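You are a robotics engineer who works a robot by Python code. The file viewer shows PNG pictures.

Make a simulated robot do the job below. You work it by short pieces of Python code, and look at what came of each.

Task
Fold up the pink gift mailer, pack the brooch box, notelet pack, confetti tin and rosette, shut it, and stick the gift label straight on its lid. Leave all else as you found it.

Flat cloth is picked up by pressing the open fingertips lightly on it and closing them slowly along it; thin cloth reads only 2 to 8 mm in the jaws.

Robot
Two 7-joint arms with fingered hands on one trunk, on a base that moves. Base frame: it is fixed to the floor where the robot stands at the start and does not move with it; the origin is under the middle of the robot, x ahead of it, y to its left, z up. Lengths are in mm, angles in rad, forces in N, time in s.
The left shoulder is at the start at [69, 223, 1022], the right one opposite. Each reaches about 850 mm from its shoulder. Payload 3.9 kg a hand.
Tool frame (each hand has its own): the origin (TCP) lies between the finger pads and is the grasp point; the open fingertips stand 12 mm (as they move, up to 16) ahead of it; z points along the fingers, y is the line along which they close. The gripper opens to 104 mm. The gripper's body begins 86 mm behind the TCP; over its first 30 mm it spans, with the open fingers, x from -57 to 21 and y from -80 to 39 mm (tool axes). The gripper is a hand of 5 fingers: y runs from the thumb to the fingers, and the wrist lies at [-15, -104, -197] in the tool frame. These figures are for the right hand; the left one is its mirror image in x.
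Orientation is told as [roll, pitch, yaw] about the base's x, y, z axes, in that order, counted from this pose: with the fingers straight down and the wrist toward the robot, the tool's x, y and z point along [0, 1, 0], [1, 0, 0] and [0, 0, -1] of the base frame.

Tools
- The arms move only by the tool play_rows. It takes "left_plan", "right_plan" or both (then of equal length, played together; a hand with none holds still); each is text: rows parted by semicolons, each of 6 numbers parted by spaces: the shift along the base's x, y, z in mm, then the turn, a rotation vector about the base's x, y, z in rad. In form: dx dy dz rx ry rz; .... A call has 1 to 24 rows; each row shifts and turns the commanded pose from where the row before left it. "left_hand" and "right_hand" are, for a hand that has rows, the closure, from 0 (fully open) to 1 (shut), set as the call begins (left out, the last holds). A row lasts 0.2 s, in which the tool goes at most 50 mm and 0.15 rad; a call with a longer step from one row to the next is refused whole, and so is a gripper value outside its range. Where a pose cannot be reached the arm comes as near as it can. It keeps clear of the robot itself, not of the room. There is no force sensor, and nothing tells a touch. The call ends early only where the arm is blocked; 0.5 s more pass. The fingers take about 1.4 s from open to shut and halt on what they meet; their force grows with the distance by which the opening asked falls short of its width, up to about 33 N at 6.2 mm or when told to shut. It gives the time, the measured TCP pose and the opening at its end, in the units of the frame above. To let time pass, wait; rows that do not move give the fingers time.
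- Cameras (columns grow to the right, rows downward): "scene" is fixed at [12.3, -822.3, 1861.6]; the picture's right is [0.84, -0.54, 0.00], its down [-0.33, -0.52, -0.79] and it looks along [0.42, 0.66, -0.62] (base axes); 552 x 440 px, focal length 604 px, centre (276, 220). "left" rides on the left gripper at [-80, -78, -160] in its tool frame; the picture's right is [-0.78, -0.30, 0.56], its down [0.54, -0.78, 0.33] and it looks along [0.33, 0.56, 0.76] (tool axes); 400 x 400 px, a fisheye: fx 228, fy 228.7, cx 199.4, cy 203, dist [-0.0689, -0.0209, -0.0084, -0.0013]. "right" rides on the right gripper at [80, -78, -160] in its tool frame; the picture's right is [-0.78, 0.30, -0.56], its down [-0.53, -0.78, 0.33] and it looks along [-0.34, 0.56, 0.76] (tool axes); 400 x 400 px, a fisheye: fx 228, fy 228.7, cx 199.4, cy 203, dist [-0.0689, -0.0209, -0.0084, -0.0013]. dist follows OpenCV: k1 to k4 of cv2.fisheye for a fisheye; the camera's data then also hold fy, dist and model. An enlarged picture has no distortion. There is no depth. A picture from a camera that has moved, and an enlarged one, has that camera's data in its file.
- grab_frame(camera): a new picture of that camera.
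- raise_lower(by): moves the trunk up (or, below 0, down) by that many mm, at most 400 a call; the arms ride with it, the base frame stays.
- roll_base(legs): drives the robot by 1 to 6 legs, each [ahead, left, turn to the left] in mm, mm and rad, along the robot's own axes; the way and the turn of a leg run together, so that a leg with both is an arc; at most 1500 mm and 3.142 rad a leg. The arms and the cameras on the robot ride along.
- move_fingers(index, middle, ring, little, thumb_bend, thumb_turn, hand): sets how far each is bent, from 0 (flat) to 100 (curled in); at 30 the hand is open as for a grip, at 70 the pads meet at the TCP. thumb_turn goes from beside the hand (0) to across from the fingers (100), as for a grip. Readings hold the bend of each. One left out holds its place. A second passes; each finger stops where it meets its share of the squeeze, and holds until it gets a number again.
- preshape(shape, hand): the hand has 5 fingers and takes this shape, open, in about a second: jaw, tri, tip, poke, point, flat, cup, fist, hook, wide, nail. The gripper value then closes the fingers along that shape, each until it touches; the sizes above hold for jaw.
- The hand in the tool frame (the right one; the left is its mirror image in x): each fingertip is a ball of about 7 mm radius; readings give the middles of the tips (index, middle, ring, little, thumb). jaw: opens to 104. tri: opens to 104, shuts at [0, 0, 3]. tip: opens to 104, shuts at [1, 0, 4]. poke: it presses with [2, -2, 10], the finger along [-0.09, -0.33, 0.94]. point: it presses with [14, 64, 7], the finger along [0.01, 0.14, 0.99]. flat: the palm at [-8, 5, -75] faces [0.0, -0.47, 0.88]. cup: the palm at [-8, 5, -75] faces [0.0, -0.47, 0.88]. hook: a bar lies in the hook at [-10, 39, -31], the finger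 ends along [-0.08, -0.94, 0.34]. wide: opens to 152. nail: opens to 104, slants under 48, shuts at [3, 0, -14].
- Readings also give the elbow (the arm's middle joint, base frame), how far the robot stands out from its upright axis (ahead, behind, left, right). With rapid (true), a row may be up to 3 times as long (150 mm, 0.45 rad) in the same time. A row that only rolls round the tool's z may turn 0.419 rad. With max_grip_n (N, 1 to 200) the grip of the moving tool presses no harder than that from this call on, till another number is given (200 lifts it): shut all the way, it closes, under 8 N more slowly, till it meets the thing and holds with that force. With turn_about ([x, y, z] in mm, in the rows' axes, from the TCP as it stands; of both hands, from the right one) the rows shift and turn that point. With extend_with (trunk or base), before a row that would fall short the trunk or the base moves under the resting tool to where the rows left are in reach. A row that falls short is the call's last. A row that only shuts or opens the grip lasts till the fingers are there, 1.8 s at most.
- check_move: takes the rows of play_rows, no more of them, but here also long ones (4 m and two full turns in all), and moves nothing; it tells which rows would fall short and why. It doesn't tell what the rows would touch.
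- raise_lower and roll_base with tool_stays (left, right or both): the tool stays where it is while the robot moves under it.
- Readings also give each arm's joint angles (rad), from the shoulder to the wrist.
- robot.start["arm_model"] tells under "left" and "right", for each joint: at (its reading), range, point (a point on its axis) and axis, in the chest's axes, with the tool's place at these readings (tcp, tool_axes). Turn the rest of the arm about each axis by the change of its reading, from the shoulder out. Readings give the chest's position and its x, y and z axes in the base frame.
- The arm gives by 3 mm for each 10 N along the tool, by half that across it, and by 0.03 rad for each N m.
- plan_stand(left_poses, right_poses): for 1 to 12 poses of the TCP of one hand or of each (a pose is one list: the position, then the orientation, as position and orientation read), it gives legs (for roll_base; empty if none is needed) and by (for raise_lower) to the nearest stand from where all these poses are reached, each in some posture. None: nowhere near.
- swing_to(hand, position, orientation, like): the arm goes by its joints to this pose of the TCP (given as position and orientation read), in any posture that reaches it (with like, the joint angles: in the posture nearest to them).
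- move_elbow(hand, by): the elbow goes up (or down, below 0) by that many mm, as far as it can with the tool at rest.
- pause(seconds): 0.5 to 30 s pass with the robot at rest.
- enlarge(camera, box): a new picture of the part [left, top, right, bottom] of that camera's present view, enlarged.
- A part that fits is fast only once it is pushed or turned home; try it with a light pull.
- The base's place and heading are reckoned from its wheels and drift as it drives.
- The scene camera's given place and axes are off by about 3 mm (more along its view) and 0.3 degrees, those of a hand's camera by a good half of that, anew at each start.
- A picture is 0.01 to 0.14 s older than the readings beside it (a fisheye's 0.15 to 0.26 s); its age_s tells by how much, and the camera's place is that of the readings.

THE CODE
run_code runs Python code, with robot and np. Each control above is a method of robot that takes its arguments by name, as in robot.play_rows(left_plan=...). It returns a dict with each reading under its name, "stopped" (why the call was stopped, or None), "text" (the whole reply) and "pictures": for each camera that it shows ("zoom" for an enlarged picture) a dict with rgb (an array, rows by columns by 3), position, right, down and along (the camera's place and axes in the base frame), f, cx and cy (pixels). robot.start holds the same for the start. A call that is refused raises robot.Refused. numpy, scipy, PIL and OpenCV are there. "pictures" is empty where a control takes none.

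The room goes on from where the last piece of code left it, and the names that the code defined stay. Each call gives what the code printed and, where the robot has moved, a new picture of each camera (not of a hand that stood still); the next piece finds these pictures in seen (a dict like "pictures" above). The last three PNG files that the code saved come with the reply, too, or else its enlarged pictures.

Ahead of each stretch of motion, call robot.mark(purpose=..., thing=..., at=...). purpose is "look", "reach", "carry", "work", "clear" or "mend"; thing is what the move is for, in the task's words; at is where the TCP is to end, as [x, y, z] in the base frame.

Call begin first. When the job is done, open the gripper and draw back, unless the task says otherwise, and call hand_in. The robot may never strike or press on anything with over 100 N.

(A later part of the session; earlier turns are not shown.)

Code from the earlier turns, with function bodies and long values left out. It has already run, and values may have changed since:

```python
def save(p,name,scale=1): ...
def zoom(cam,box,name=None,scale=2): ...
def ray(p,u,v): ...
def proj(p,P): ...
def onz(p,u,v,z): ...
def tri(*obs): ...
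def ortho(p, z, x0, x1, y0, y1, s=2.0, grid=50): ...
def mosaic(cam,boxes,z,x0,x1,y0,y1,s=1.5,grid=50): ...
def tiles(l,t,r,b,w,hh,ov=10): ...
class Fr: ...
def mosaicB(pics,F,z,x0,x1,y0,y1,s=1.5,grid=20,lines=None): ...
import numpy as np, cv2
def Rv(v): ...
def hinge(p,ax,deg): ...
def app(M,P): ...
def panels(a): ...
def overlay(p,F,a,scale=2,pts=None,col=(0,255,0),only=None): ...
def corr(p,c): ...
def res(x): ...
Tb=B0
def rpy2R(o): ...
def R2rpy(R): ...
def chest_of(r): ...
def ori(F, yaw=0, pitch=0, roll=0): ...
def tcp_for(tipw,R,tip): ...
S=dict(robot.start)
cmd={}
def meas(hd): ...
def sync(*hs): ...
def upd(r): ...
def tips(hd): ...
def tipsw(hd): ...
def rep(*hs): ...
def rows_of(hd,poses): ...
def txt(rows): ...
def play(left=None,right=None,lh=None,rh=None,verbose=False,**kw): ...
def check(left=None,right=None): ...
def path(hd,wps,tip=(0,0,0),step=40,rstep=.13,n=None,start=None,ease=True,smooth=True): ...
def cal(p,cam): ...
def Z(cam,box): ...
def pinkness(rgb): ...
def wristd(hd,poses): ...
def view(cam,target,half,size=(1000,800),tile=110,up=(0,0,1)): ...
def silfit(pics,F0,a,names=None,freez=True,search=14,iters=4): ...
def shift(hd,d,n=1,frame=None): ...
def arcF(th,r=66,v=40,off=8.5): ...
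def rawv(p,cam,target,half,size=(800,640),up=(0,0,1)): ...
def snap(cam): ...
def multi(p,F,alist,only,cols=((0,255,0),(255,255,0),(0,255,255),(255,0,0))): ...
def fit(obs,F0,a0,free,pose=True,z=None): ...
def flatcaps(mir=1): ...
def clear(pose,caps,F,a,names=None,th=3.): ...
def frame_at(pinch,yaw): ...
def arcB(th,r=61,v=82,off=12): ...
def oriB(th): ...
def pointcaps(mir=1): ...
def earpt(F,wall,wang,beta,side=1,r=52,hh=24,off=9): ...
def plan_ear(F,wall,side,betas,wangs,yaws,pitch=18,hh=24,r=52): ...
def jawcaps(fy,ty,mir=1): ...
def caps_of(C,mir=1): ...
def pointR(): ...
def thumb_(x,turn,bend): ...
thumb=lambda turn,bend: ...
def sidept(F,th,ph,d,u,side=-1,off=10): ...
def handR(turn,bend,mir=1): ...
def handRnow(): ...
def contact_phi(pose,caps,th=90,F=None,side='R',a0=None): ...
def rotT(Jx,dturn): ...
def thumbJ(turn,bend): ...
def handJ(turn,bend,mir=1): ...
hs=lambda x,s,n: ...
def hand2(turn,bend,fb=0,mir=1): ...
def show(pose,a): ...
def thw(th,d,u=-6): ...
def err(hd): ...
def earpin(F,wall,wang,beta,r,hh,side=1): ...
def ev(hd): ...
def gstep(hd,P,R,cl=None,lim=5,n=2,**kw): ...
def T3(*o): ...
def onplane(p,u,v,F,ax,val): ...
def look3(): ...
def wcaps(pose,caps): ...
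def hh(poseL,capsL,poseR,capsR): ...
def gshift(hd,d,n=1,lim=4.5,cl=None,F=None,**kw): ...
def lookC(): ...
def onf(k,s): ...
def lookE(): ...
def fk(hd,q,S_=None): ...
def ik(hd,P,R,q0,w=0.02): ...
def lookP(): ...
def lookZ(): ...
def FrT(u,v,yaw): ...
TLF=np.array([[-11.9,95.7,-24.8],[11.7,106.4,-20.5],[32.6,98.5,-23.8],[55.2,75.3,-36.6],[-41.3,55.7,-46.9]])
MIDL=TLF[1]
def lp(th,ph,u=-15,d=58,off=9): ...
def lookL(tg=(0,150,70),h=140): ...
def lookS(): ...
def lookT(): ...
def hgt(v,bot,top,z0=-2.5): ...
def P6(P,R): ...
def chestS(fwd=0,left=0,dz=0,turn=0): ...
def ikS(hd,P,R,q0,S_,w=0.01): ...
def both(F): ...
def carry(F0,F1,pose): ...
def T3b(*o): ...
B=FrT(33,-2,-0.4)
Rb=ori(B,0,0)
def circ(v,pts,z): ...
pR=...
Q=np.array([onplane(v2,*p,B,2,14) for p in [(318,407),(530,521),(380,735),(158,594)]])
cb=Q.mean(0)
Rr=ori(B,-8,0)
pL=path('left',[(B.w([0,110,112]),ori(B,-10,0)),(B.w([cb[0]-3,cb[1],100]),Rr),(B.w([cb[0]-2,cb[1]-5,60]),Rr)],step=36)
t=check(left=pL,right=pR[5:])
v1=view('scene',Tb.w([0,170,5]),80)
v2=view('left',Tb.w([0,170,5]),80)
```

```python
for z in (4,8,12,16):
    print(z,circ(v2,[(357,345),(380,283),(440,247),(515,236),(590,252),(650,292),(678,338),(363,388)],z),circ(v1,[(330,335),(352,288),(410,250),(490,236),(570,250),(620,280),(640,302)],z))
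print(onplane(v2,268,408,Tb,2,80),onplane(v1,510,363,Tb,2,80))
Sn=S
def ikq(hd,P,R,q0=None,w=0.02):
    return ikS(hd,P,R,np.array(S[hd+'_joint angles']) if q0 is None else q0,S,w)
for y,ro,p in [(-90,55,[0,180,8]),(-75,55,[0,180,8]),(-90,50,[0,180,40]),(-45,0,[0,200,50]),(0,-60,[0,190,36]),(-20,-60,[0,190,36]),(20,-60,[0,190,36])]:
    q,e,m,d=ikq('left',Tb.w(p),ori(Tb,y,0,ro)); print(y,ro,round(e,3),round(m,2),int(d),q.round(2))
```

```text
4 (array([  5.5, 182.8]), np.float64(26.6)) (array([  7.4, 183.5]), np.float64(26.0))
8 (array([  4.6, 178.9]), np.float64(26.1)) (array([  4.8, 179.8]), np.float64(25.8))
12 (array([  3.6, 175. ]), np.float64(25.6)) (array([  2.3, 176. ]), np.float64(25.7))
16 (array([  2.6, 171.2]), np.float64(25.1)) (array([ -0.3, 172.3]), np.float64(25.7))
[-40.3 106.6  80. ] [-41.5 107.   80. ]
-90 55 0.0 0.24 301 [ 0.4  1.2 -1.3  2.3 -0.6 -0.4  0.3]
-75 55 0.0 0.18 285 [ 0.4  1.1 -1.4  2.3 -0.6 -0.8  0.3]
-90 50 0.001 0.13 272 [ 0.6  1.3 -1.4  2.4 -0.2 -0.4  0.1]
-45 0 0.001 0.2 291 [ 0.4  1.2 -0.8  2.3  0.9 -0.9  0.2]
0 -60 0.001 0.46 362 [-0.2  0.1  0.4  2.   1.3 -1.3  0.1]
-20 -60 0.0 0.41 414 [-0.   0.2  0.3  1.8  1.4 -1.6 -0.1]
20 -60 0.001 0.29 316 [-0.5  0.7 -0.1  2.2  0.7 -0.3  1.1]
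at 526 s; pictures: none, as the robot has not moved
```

```python
robot.mark(purpose='mend',thing='rosette: pick it up again and turn it face up',at=[float(x) for x in Tb.w([5,179,8])])
Rp=ori(Tb,-90,0,52)
pl=path('left',[(B.w([5,46,103]),ori(B,-10,0)),(Tb.w([22,150,112]),ori(Tb,-45,0,15)),(Tb.w([2,190,85]),ori(Tb,-80,0,42)),(Tb.w([-5,190,50]),Rp)],step=42)
print(len(pl),wristd('left',pl)); t=check(left=pl)
if 'every row' in t['text']:
    r=play(left=pl,lh=0.6)
    r=upd(robot.preshape(shape='tip',hand='left')); rep('left'); print(S['left_fingertips'])
    v2=view('left',Tb.w([5,179,20]),90); save(v2['rgb'],'c.png')
```

```text
15 [314, 303, 290, 276, 263, 255, 247, 237, 230, 227, 226, 229, 235, 253, 265]
left hand would fall short: row 9, 10, 11, 12, 13 (row 9: joint 4 at its end (1 is at the shoulder); short by 10.0 mm and 0.122 rad; another posture of the arm reaches the last pose; with extend_with the robot looks for a place from which the rows are in reach)
left fingertips at the last pose, as now bent (base frame): [[400.0, 322.0, 826.0], [410.0, 325.0, 840.0], [416.0, 327.0, 855.0], [417.0, 324.0, 874.0], [400.0, 334.0, 832.0]]
at 526 s; pictures: scene
```

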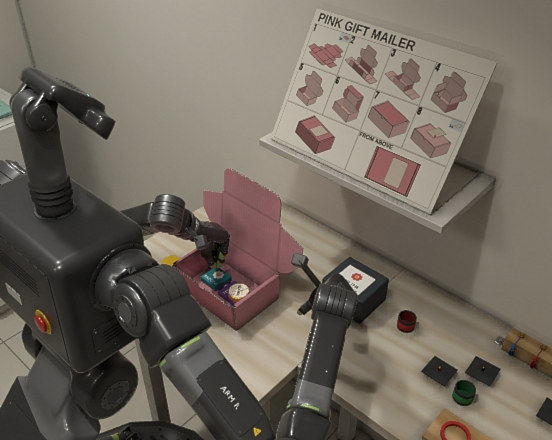

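```python
r=upd(robot.raise_lower(by=50)); sync(); print(r.get('stopped'),Tb.l(cmd['left'][0]),Tb.l(tipsw('left'))[:,2])
if Tb.l(tipsw('left'))[:,2].min()>98:
    r=upd(robot.roll_base(legs=[[-140,-5,0]])); sync(); print(r.get('stopped'),S['robot x, y, heading'],Tb.l(cmd['left'][0]),Tb.l(cmd['right'][0]))
    pl=path('left',[(Tb.w([-75,140,112]),ori(Tb,-45,0,18)),(Tb.w([-30,190,85]),ori(Tb,-80,0,42)),(Tb.w([-5,190,50]),Rp)],step=42)
    print(len(pl),wristd('left',pl)); t=check(left=pl)
    if 'every row' in t['text']:
        r=play(left=pl,lh=0.3)
        r=upd(robot.preshape(shape='tip',hand='left')); rep('left'); print(S['left_fingertips'])
        v2=view('left',Tb.w([5,179,20]),90); save(v2['rgb'],'c.png')
        v1=view('scene',Tb.w([5,179,40]),130); save(v1['rgb'],'a.png')
```

```text
None [ 40.7  41.1 111.6] [107.2 108.7 112.5 124.  110. ]
None [-13.0, 22.1, 0.268] [-100.6   36.4  112.7] [ -97.7 -268.6  190.9]
15 [329, 322, 318, 316, 315, 315, 313, 314, 319, 327, 338, 351, 366, 392, 407]
every row is in reach
left fingertips at the last pose, as now bent (base frame): [[399.0, 322.0, 824.0], [408.0, 326.0, 838.0], [416.0, 327.0, 853.0], [416.0, 324.0, 872.0], [399.0, 331.0, 830.0]]
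left TCP(T) [ -5.4 189.1  48.2] err [-0.4 -0.9 -1.8] rot mrad [4.  6.6 3.7] gap 93.3 q [0.46, 0.98, -0.98, 1.88, 0.85, -0.31, -1.05] elbow [-370.2  490.8  259.7]
    tips(T) [[-4.4, 130.2, 46.0], [-36.0, 193.2, 83.5], [-31.3, 196.1, 100.0], [-26.0, 197.3, 112.5], [-3.7, 249.5, 47.5]] bend [31.0, 92.0, 93.0, 93.0, 33.0, 98.0]
[[-1.0, 58.9, 1.9], [8.7, -4.3, -45.9], [24.5, -7.3, -52.4], [37.6, -8.5, -56.0], [0.5, -60.4, 2.1]]
at 541 s; pictures: scene, right, left, c.png, a.png
```

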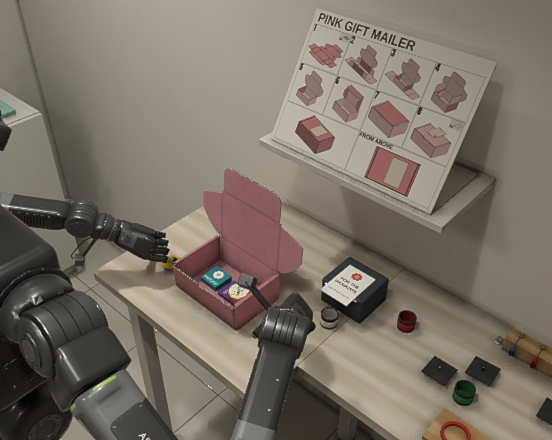

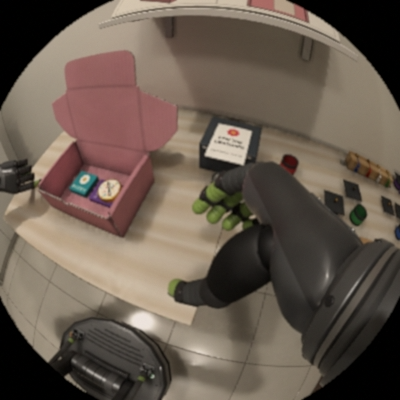

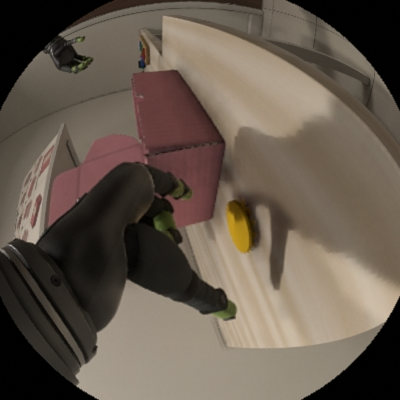

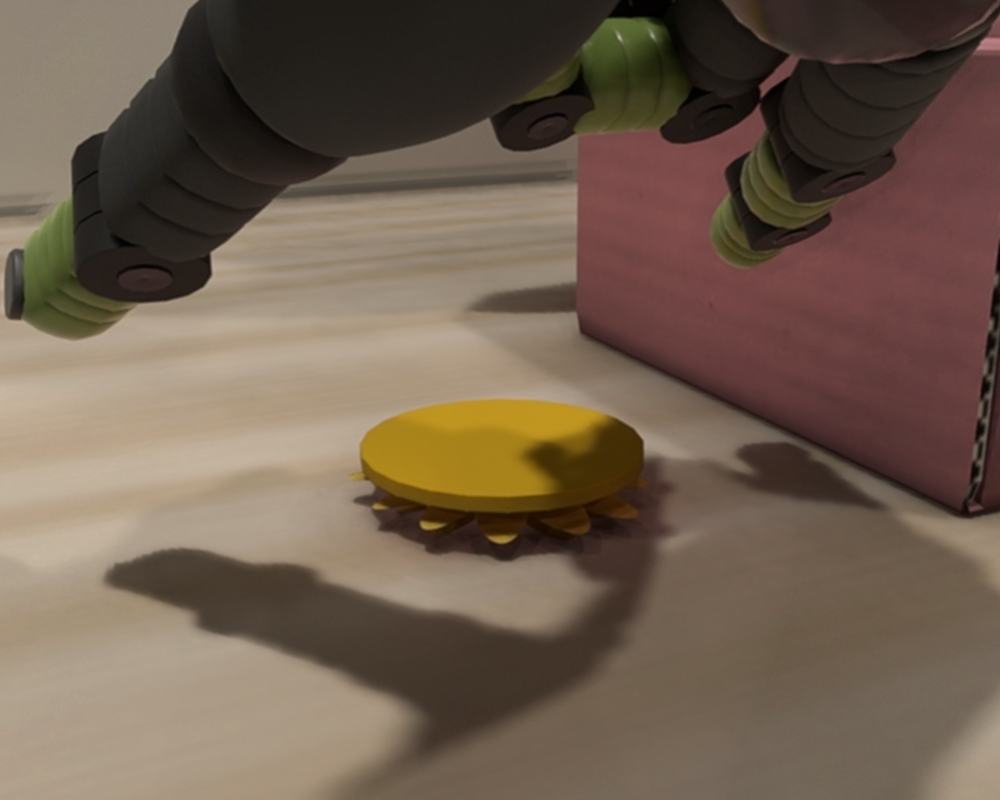

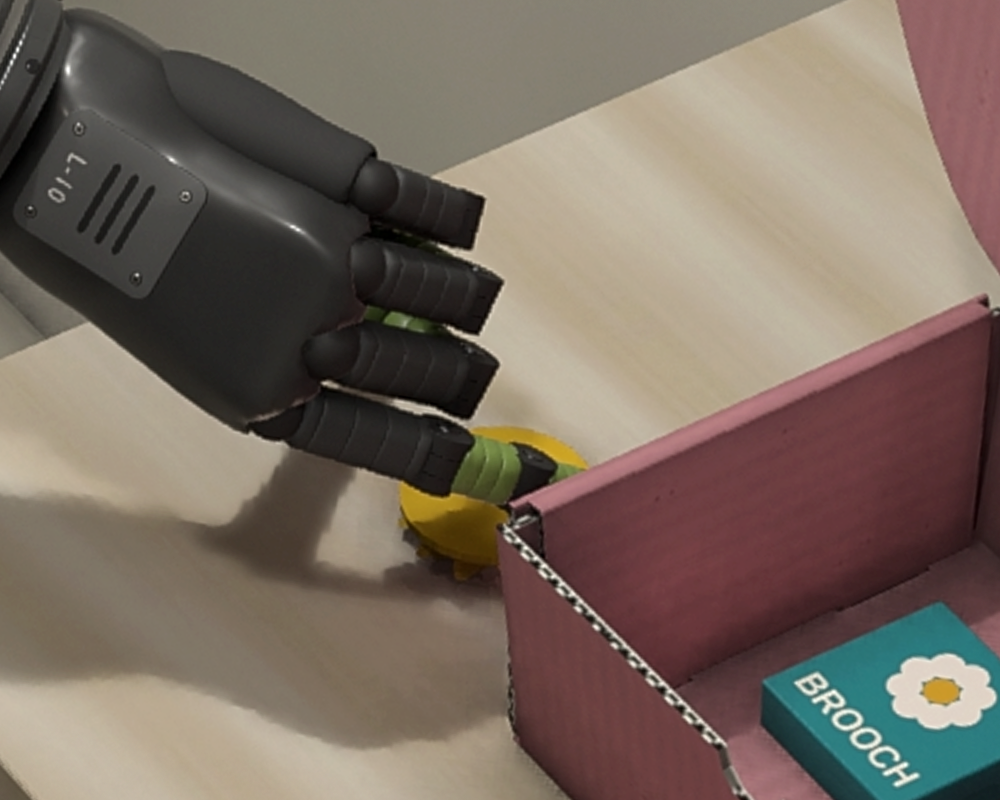

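```python
pts=[(360,452),(644,452),(500,399),(502,497),(400,416),(600,415),(400,481),(605,482)]
for z in (4,6,8,10): print(z,circ(v2,pts,z))
print('scene',[circ(v1,[(400,490),(490,427),(540,433),(585,462),(410,523),(450,549),(490,556)],z) for z in (6,8)])
print('box corner',onplane(v2,968,516,Tb,2,-2.5),onplane(v2,581,333,Tb,2,-2.5), T3b((v2,968,516),(v1,517,747)))
```

```text
4 (array([ 24.1, 169.3]), np.float64(28.2))
6 (array([ 19.2, 171.7]), np.float64(27.5))
8 (array([ 14.2, 174.1]), np.float64(26.9))
10 (array([  9.2, 176.5]), np.float64(26.2))
scene [(array([  6. , 181.6]), np.float64(25.9)), (array([  4.7, 179.8]), np.float64(25.8))]
box corner [-33.  100.9  -2.5] [115.4  99.4  -2.5] (array([-39. , 105.9,  -0.8]), array([1.8, 1.8]))
at 541 s; pictures: none, as the robot has not moved
```

```python
r=play(left=path('left',[(Tb.w([1,181,28]),Rp),(Tb.w([4,178.5,9.5]),Rp)],n=5),lh=0.32,max_grip_n=4)
print(ev('left'),S['left_finger_gap'],Tb.l(tipsw('left'))[[0,4]].round(1).tolist())
v2=view('left',Tb.w([5,179,8]),60); save(v2['rgb'],'c.png')
v1=view('scene',Tb.w([5,179,8]),60); save(v1['rgb'],'a.png')
```

```text
[-2.4 -2.1 -0.4] 73.7 [[5.4, 134.0, 6.5], [3.1, 220.2, 7.1]]
at 544 s; pictures: scene, left, c.png, a.png
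```

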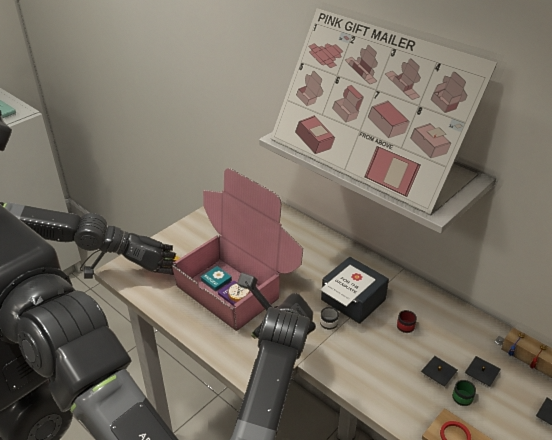

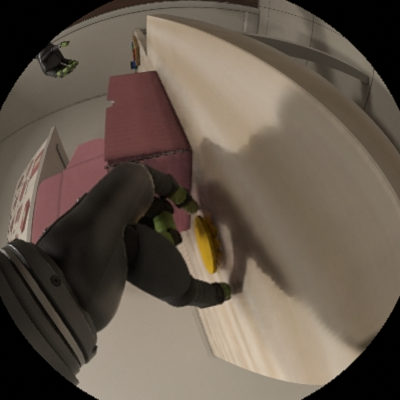

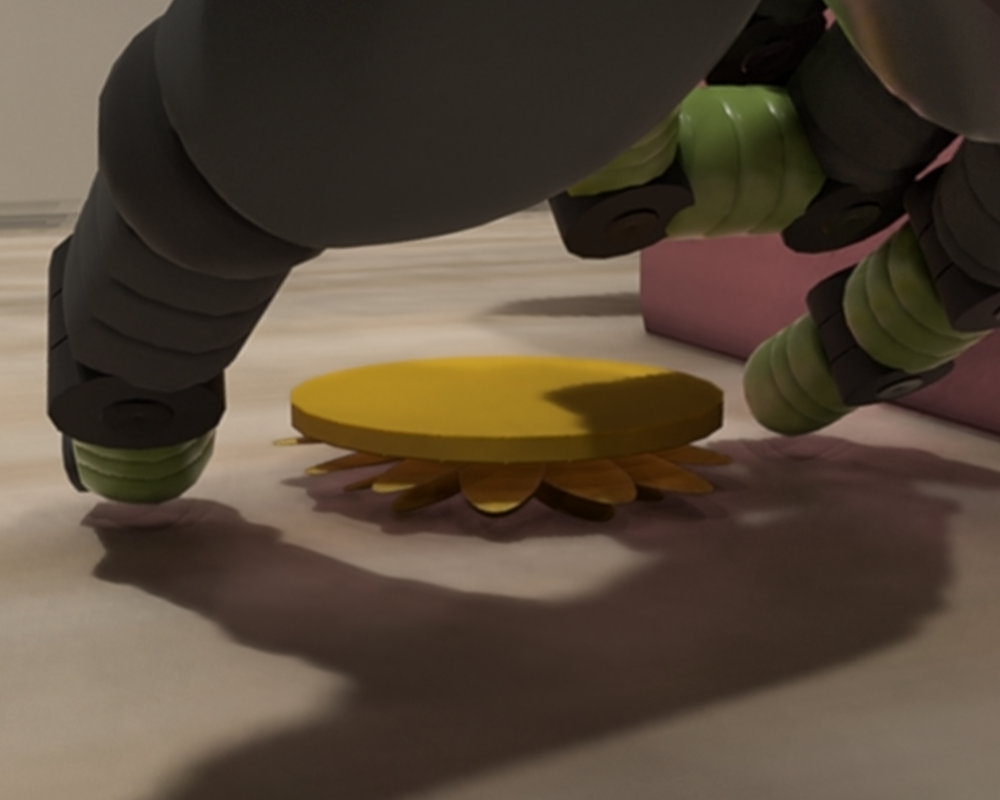

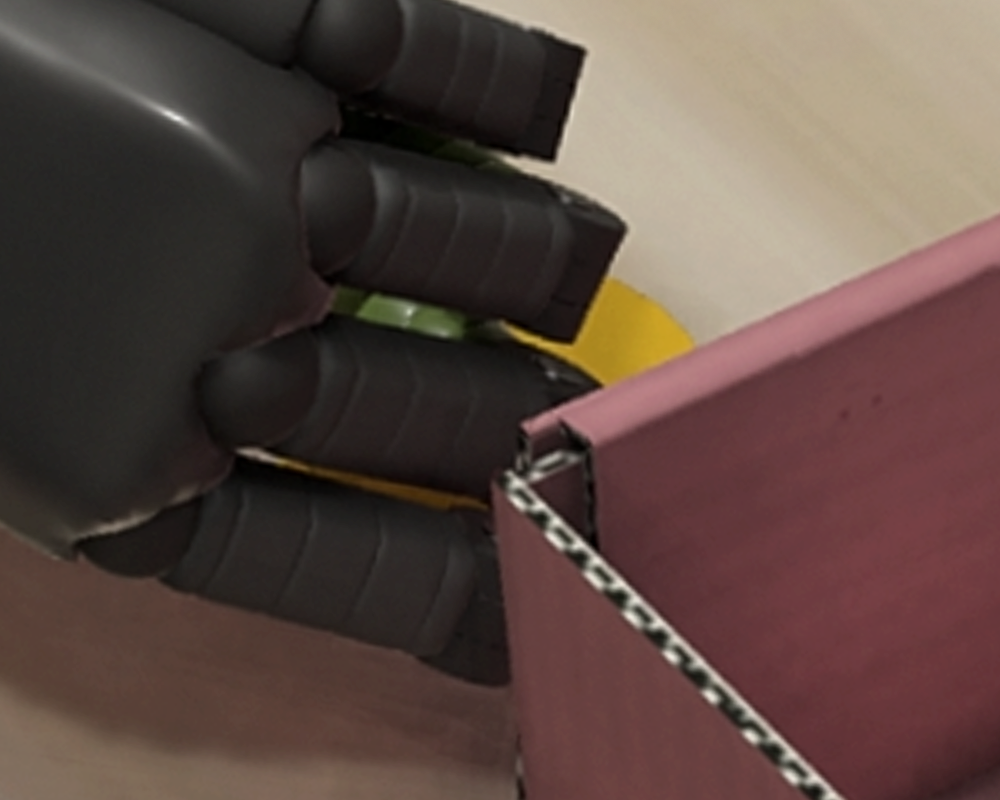

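```python
pts2=[(291,398),(723,396),(505,357),(510,436),(350,371),(660,369),(350,423),(660,424)]
for z in (8,9,10,11,12): print(z,circ(v2,pts2,z))
print([proj(v2,p).round(0) for p in tipsw('left')[[0,4]]])
```

```text
8 (array([  9.6, 175.9]), np.float64(26.1))
9 (array([  4.7, 178.1]), np.float64(25.3))
10 (array([ -0.2, 180.2]), np.float64(24.7))
11 (array([ -5.1, 182.4]), np.float64(23.9))
12 (array([ -9.9, 184.5]), np.float64(23.3))
[array([814., 385.]), array([161., 440.])]
at 544 s; pictures: none, as the robot has not moved
```

```python
r=play(left=path('left',[(Tb.w([7.2,179,6.8]),Rp)],n=1,ease=False))
print(ev('left'),S['left_finger_gap'],Tb.l(tipsw('left'))[[0,4]].round(1).tolist())
tp=Tb.l(tipsw('left'))[[0,4]].mean(0)
if abs(tp[0]-7.5)<1.6 and tp[2]<6:
    r=play(left=[cmd['left']],lh=1.0,max_grip_n=4)
    print(ev('left'),S['left_finger_gap'],Tb.l(tipsw('left'))[[0,4]].round(1).tolist())
v2=view('left',Tb.w([5,179,8]),60); save(v2['rgb'],'c.png')
```

```text
[-1.7 -0.3  1.3] 72.9 [[9.4, 136.3, 5.5], [8.0, 222.5, 7.4]]
at 545 s; pictures: scene, c.png
```

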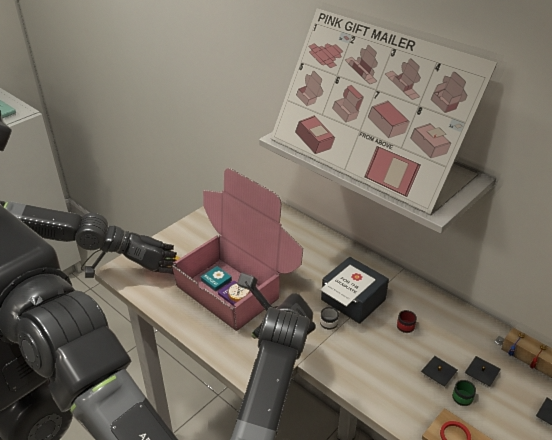

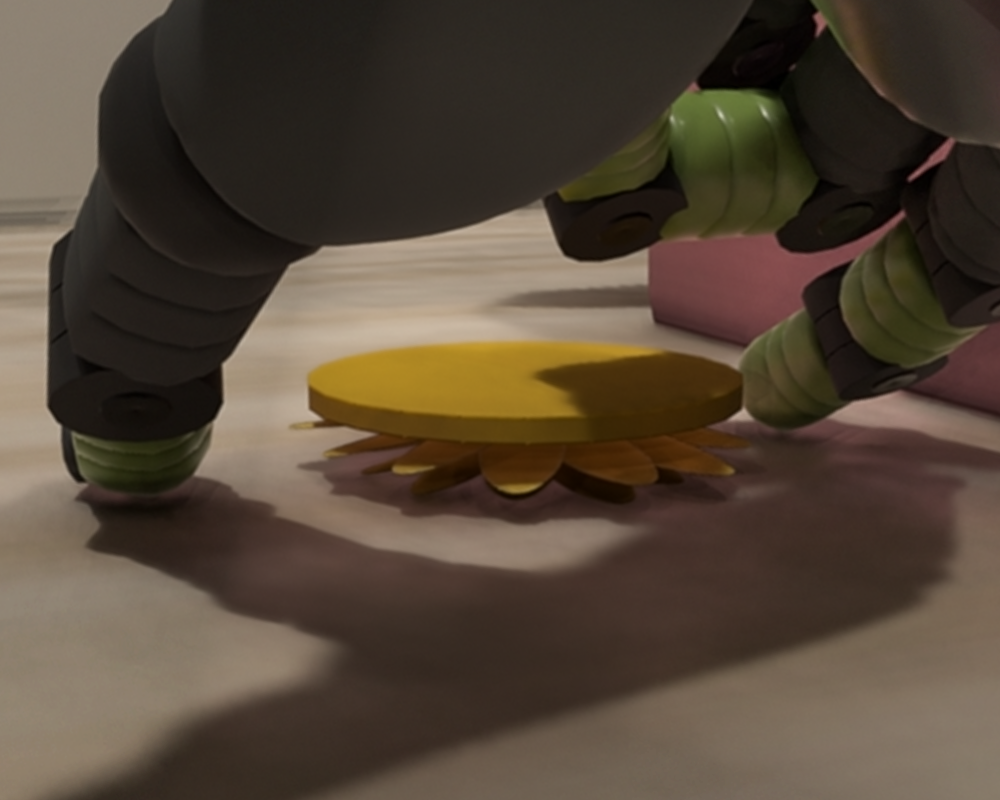

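```python
Rp2=Tb.R@Rv([np.radians(-1.3),0,0])@Tb.R.T@Rp
r=play(left=path('left',[(Tb.w([6.8,177.8,6.6]),Rp2)],n=5,ease=False),lh=1.0,max_grip_n=4)
print(ev('left'),S['left_finger_gap'],Tb.l(tipsw('left'))[[0,4]].round(1).tolist())
v2=view('left',Tb.w([5,179,8]),60); save(v2['rgb'],'c.png')
```

```text
[-0.5  0.2 -0.5] 47.8 [[9.5, 148.0, 4.0], [9.7, 209.4, 4.9]]
at 546 s; pictures: scene, left, c.png
```

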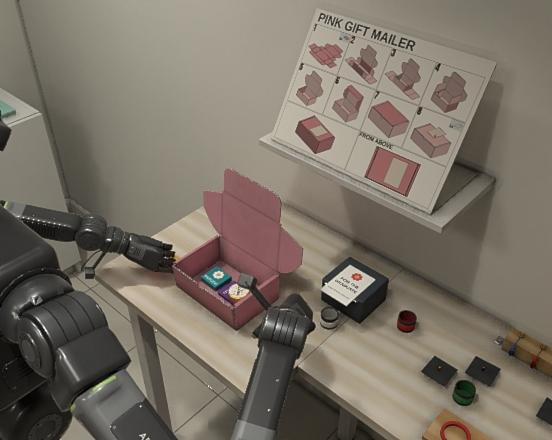

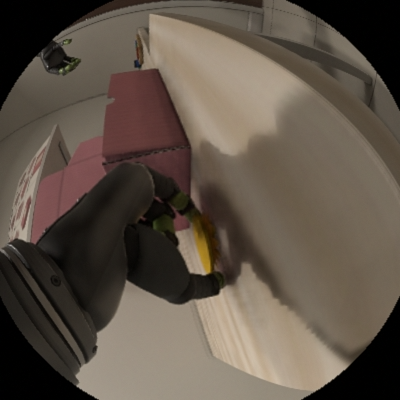

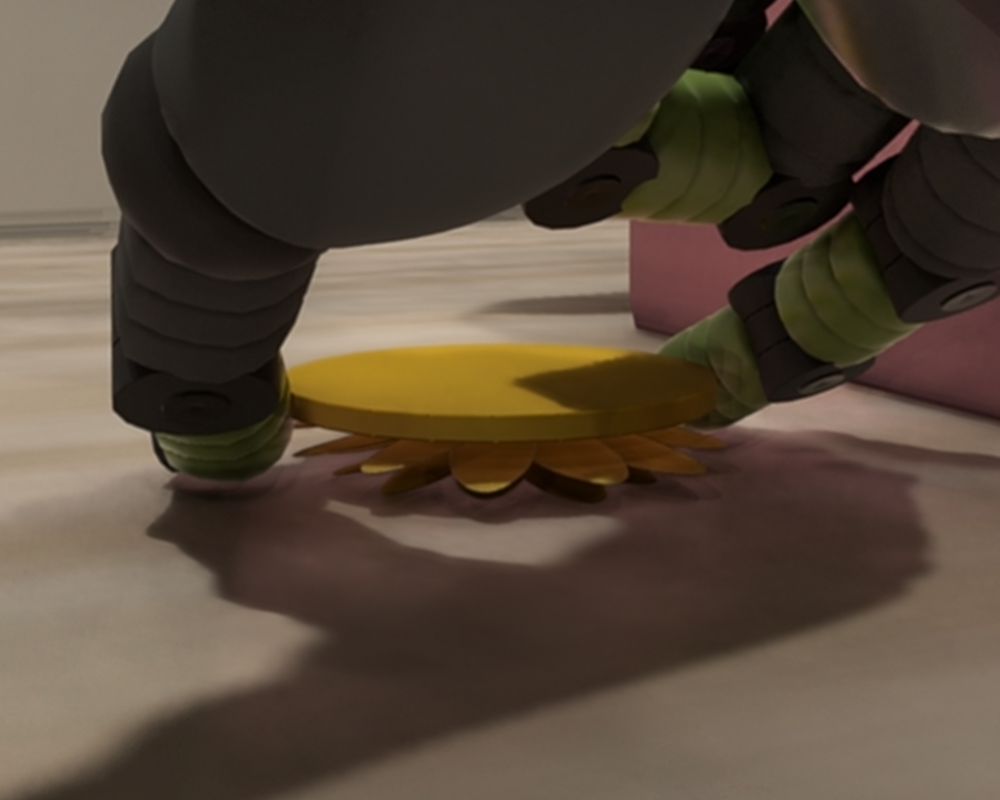

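```python
Rq=ori(Tb,-10,0,-62)
pl=path('left',[(Tb.w([6,181,28]),Rp2),(Tb.w([6,190,50]),ori(Tb,-55,0,0)),(Tb.w([10,185,48]),Rq)],step=20,rstep=0.14)
print(len(pl),wristd('left',pl)); t=check(left=pl)
if 'every row' in t['text']:
    r=play(left=pl[:3]); print(S['left_finger_gap'])
    if S['left_finger_gap']>42:
        r=play(left=pl[3:]); print(S['left_finger_gap']); rep('left')
    v2=view('left',cmd['left'][0],70); save(v2['rgb'],'c.png')
    v1=view('scene',cmd['left'][0],90); save(v1['rgb'],'a.png')
    v3=view('right',cmd['left'][0],90); save(v3['rgb'],'b.png')
```

```text
20 [437, 428, 423, 423, 425, 430, 437, 447, 459, 470, 479, 488, 496, 503, 510, 516, 521, 526, 529, 530]
every row is in reach
left fingertips at the last pose, as now bent (base frame): [[445.0, 324.0, 828.0], [406.0, 377.0, 847.0], [403.0, 390.0, 837.0], [401.0, 401.0, 829.0], [383.0, 320.0, 826.0]]
47.8
46.5
left TCP(T) [  9.3 184.8  48.7] err [-0.7 -0.2  0.7] rot mrad [-1.   5.3  2.4] gap 46.5 q [0.37, 0.66, -0.47, 1.29, 1.94, -0.86, -0.18] elbow [-353.5  422.1  188.4]
    tips(T) [[38.7, 177.0, 46.5], [15.1, 237.2, 66.7], [14.8, 250.6, 55.5], [15.5, 262.0, 48.0], [-22.9, 188.6, 45.9]] bend [52.0, 98.0, 100.0, 100.0, 52.0, 100.0]
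at 551 s; pictures: scene, left, c.png, a.png, b.png
```

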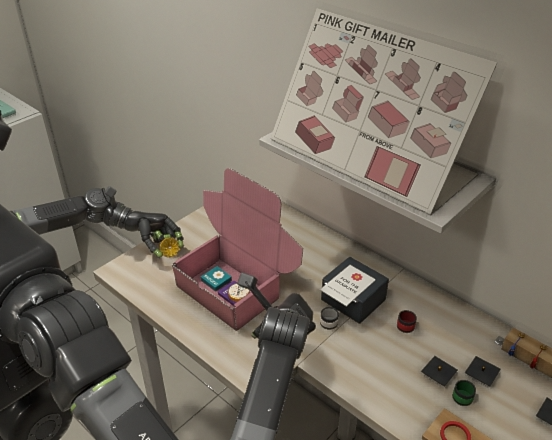

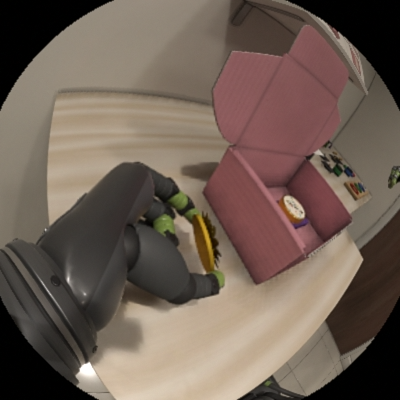

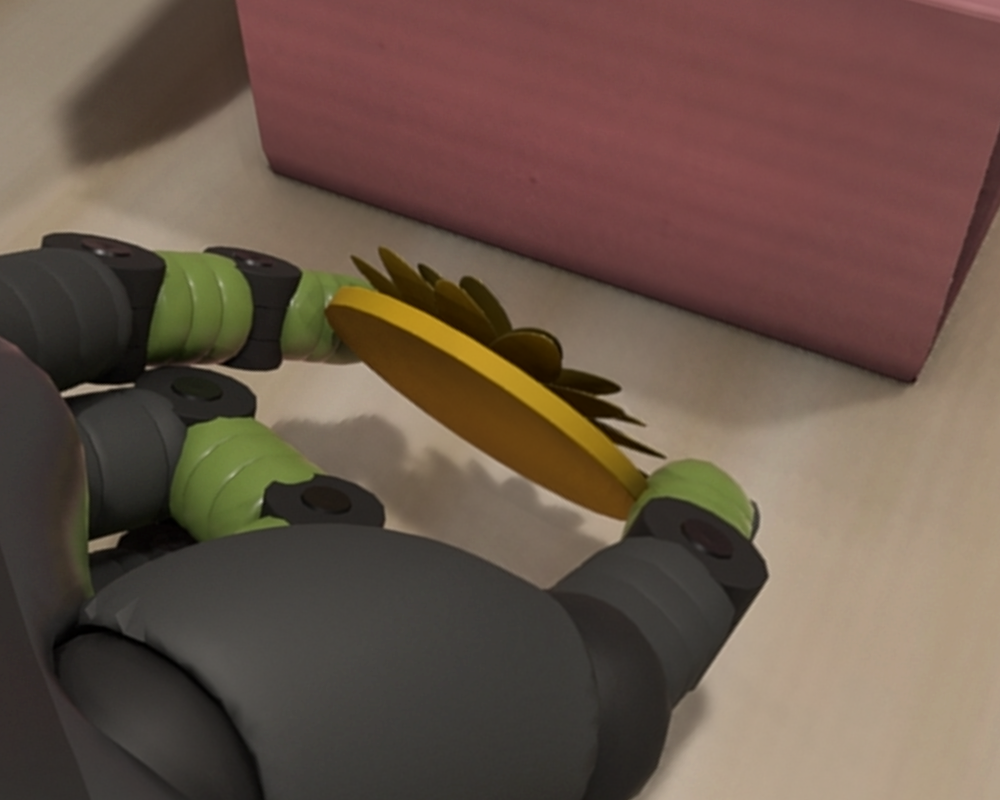

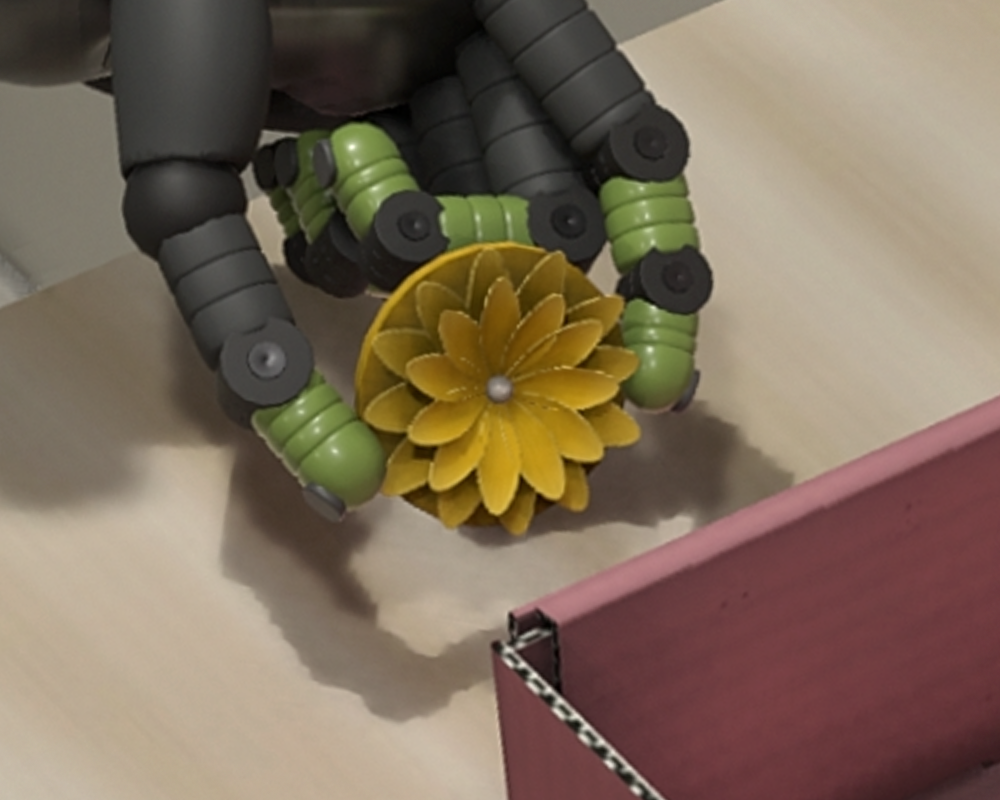

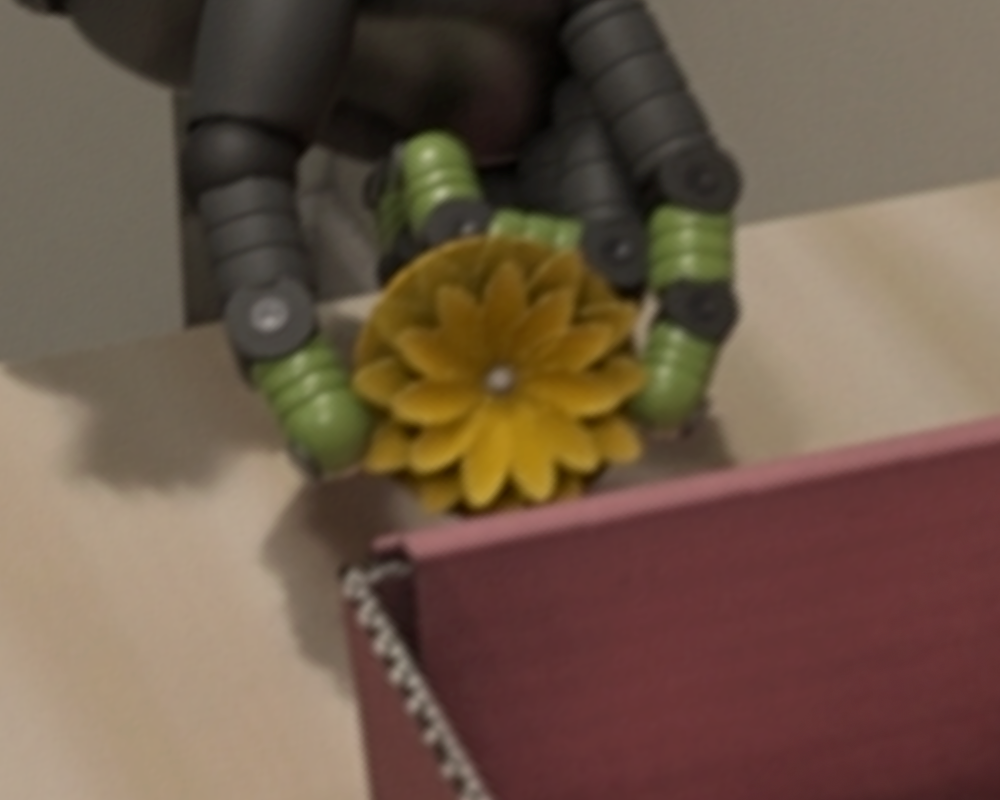

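```python
ok=gstep('left',Tb.w([10,180,32]),Rq,lim=4,n=2)
v1=view('scene',Tb.w([10,185,20]),70); save(v1['rgb'],'b.png')
r=play(left=[cmd['left']]*2,lh=0.25); print(S['left_finger_gap'])
r=play(left=path('left',[(Tb.w([12,200,36]),Rq)],n=2,ease=False))
v2=view('left',Tb.w([10,195,5]),80); save(v2['rgb'],'c.png')
v1=view('scene',Tb.w([10,195,10]),80); save(v1['rgb'],'a.png')
```

```text
left t None err [ 0.4  0.5 -1. ] gap 46.5 bend [52.0, 98.0, 100.0, 100.0, 52.0, 100.0] tips [[6.0, 175.0, 28.0], [-18.0, 235.0, 48.0], [-56.0, 186.0, 27.0]]
78.0
at 555 s; pictures: scene, left, b.png, c.png, a.png
```

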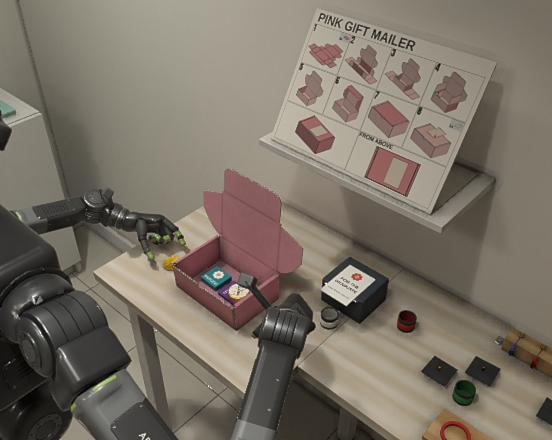

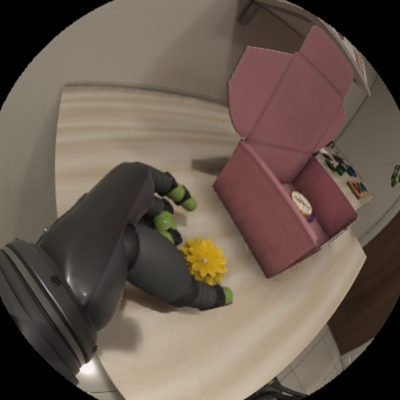

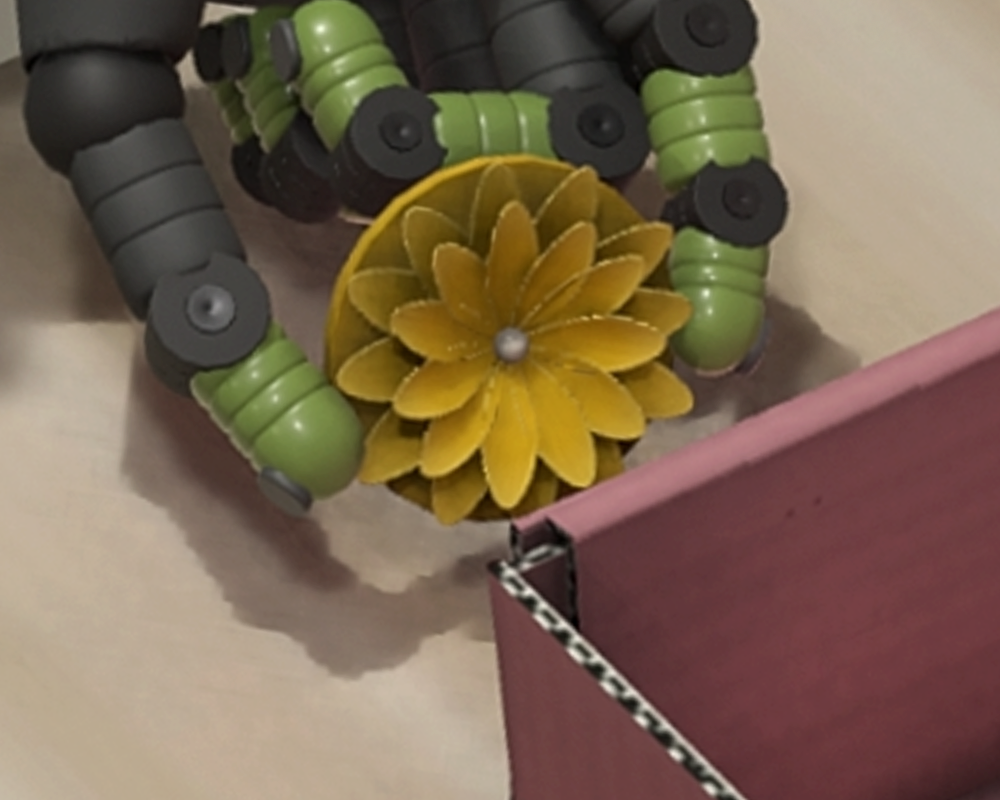

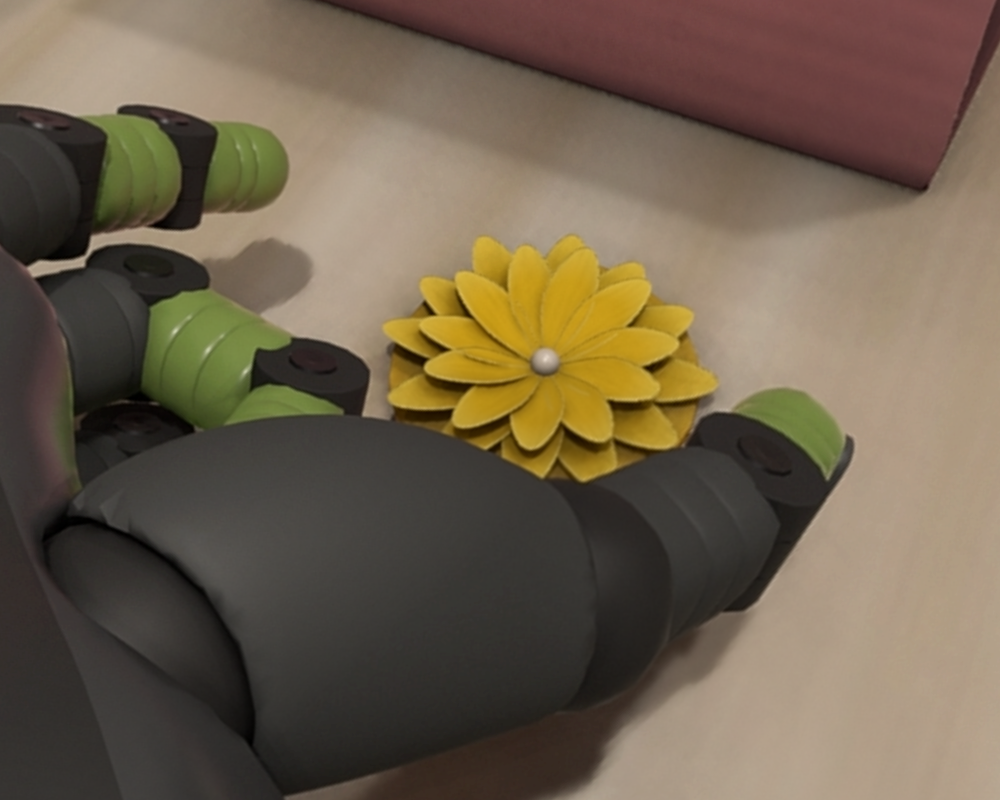

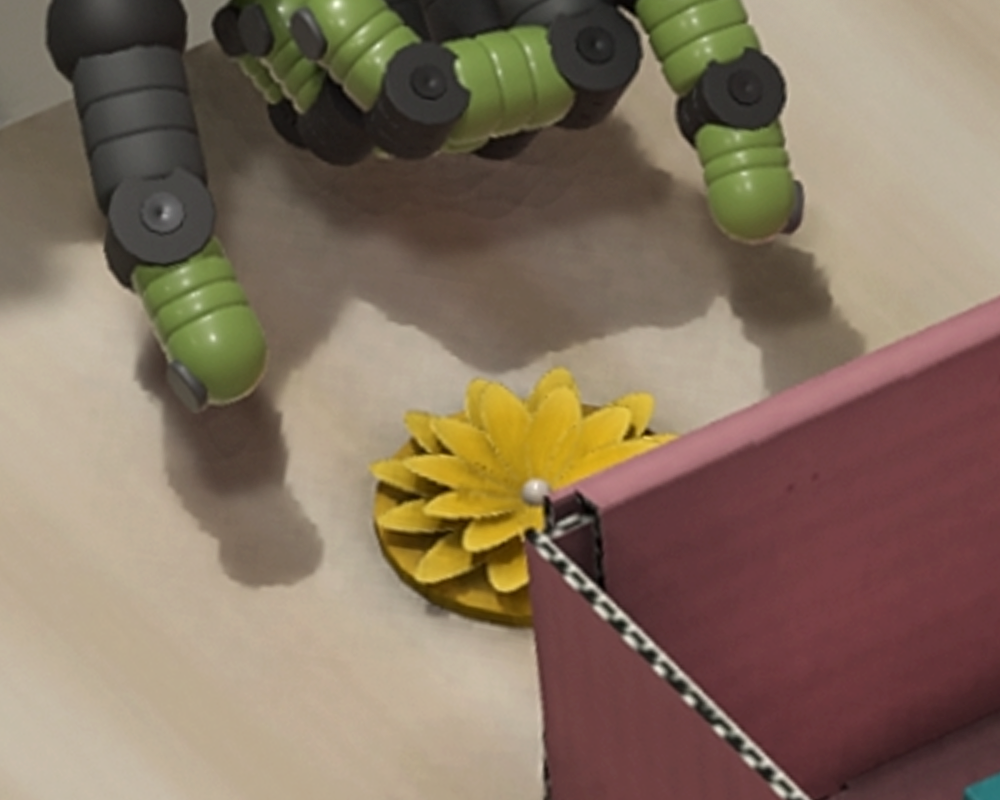

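```python
pr,e=T3b((v2,545,361),(v1,535,491)); print(pr,e,onplane(v2,545,361,Tb,2,5.5))
c=onplane(v2,545,361,Tb,2,5.5)[:2]
Rr=ori(Tb,-10,0,0)
pl=path('left',[(Tb.w([c[0]+2,c[1]+10,45]),ori(Tb,-10,0,-30)),(Tb.w([c[0],c[1],28]),Rr)],rstep=0.145)
t=check(left=pl)
if 'every row' in t['text']:
    r=play(left=pl,lh=0.28); print(ev('left'),S['left_finger_gap'],Tb.l(tipsw('left'))[[0,4]].round(1).tolist())
    v2=view('left',Tb.w([*c,5]),70); save(v2['rgb'],'c.png')
```

```text
[  7.9 181.9   1.3] [0. 0.] [  6.6 185.    5.5]
every row is in reach
left fingertips at the last pose, as now bent (base frame): [[457.0, 328.0, 806.0], [407.0, 333.0, 858.0], [402.0, 348.0, 866.0], [400.0, 359.0, 872.0], [365.0, 320.0, 807.0]]
[-0.3 -0.5 -0.9] 74.9 [[49.5, 176.9, 22.9], [-38.9, 193.0, 24.1]]
at 557 s; pictures: scene, left, c.png
```

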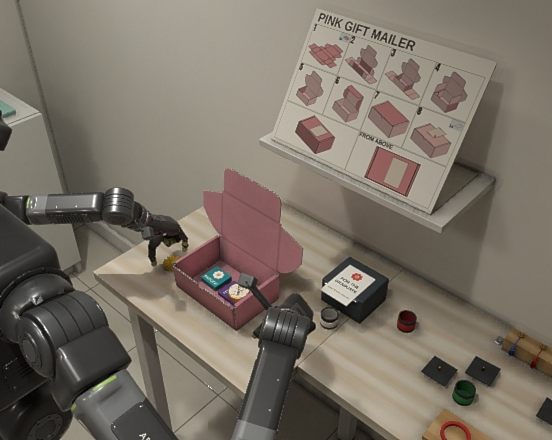

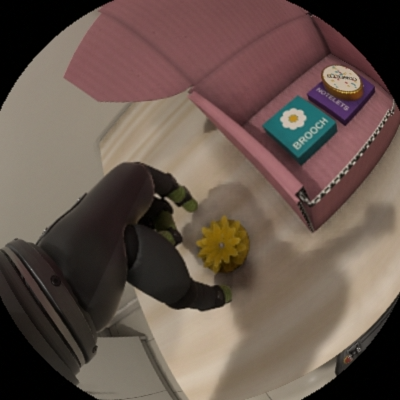

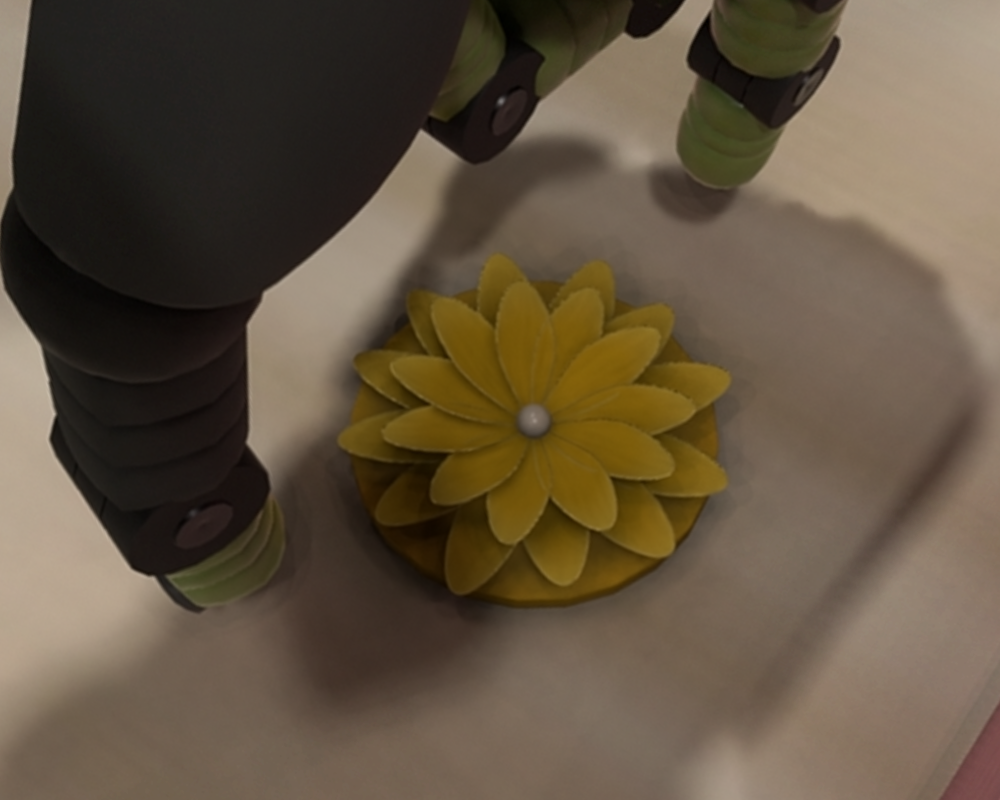

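```python
c,rr=circ(v2,[(352,450),(385,545),(530,607),(665,565),(719,445)],-2.5); print(c,rr,onplane(v2,534,419,Tb,2,3.5))
vb_=view('left',B.w([8,47,14]),70); save(vb_['rgb'],'b.png')
c=(c+onplane(v2,534,419,Tb,2,3.5)[:2])/2
r=play(left=path('left',[(Tb.w([c[0]+1,c[1],6.5]),Rr)],n=2,ease=False))
print(ev('left'),S['left_finger_gap'],Tb.l(tipsw('left'))[[0,4]].round(1).tolist())
r=play(left=[cmd['left']]*3,lh=1.0,max_grip_n=4)
print(ev('left'),S['left_finger_gap'],Tb.l(tipsw('left'))[[0,4]].round(1).tolist())
v2=view('left',Tb.w([*c,5]),70); save(v2['rgb'],'c.png')
```

```text
[  7.9 179.8] 26.4 [  7.6 179.9   3.5]
[-1.2 -1.   1.3] 74.3 [[51.4, 172.0, 3.5], [-37.6, 187.3, 4.5]]
[ 0.3 -2.   2.4] 59.7 [[46.7, 172.6, 5.3], [-27.5, 184.5, 6.2]]
at 559 s; pictures: scene, left, b.png, c.png
```

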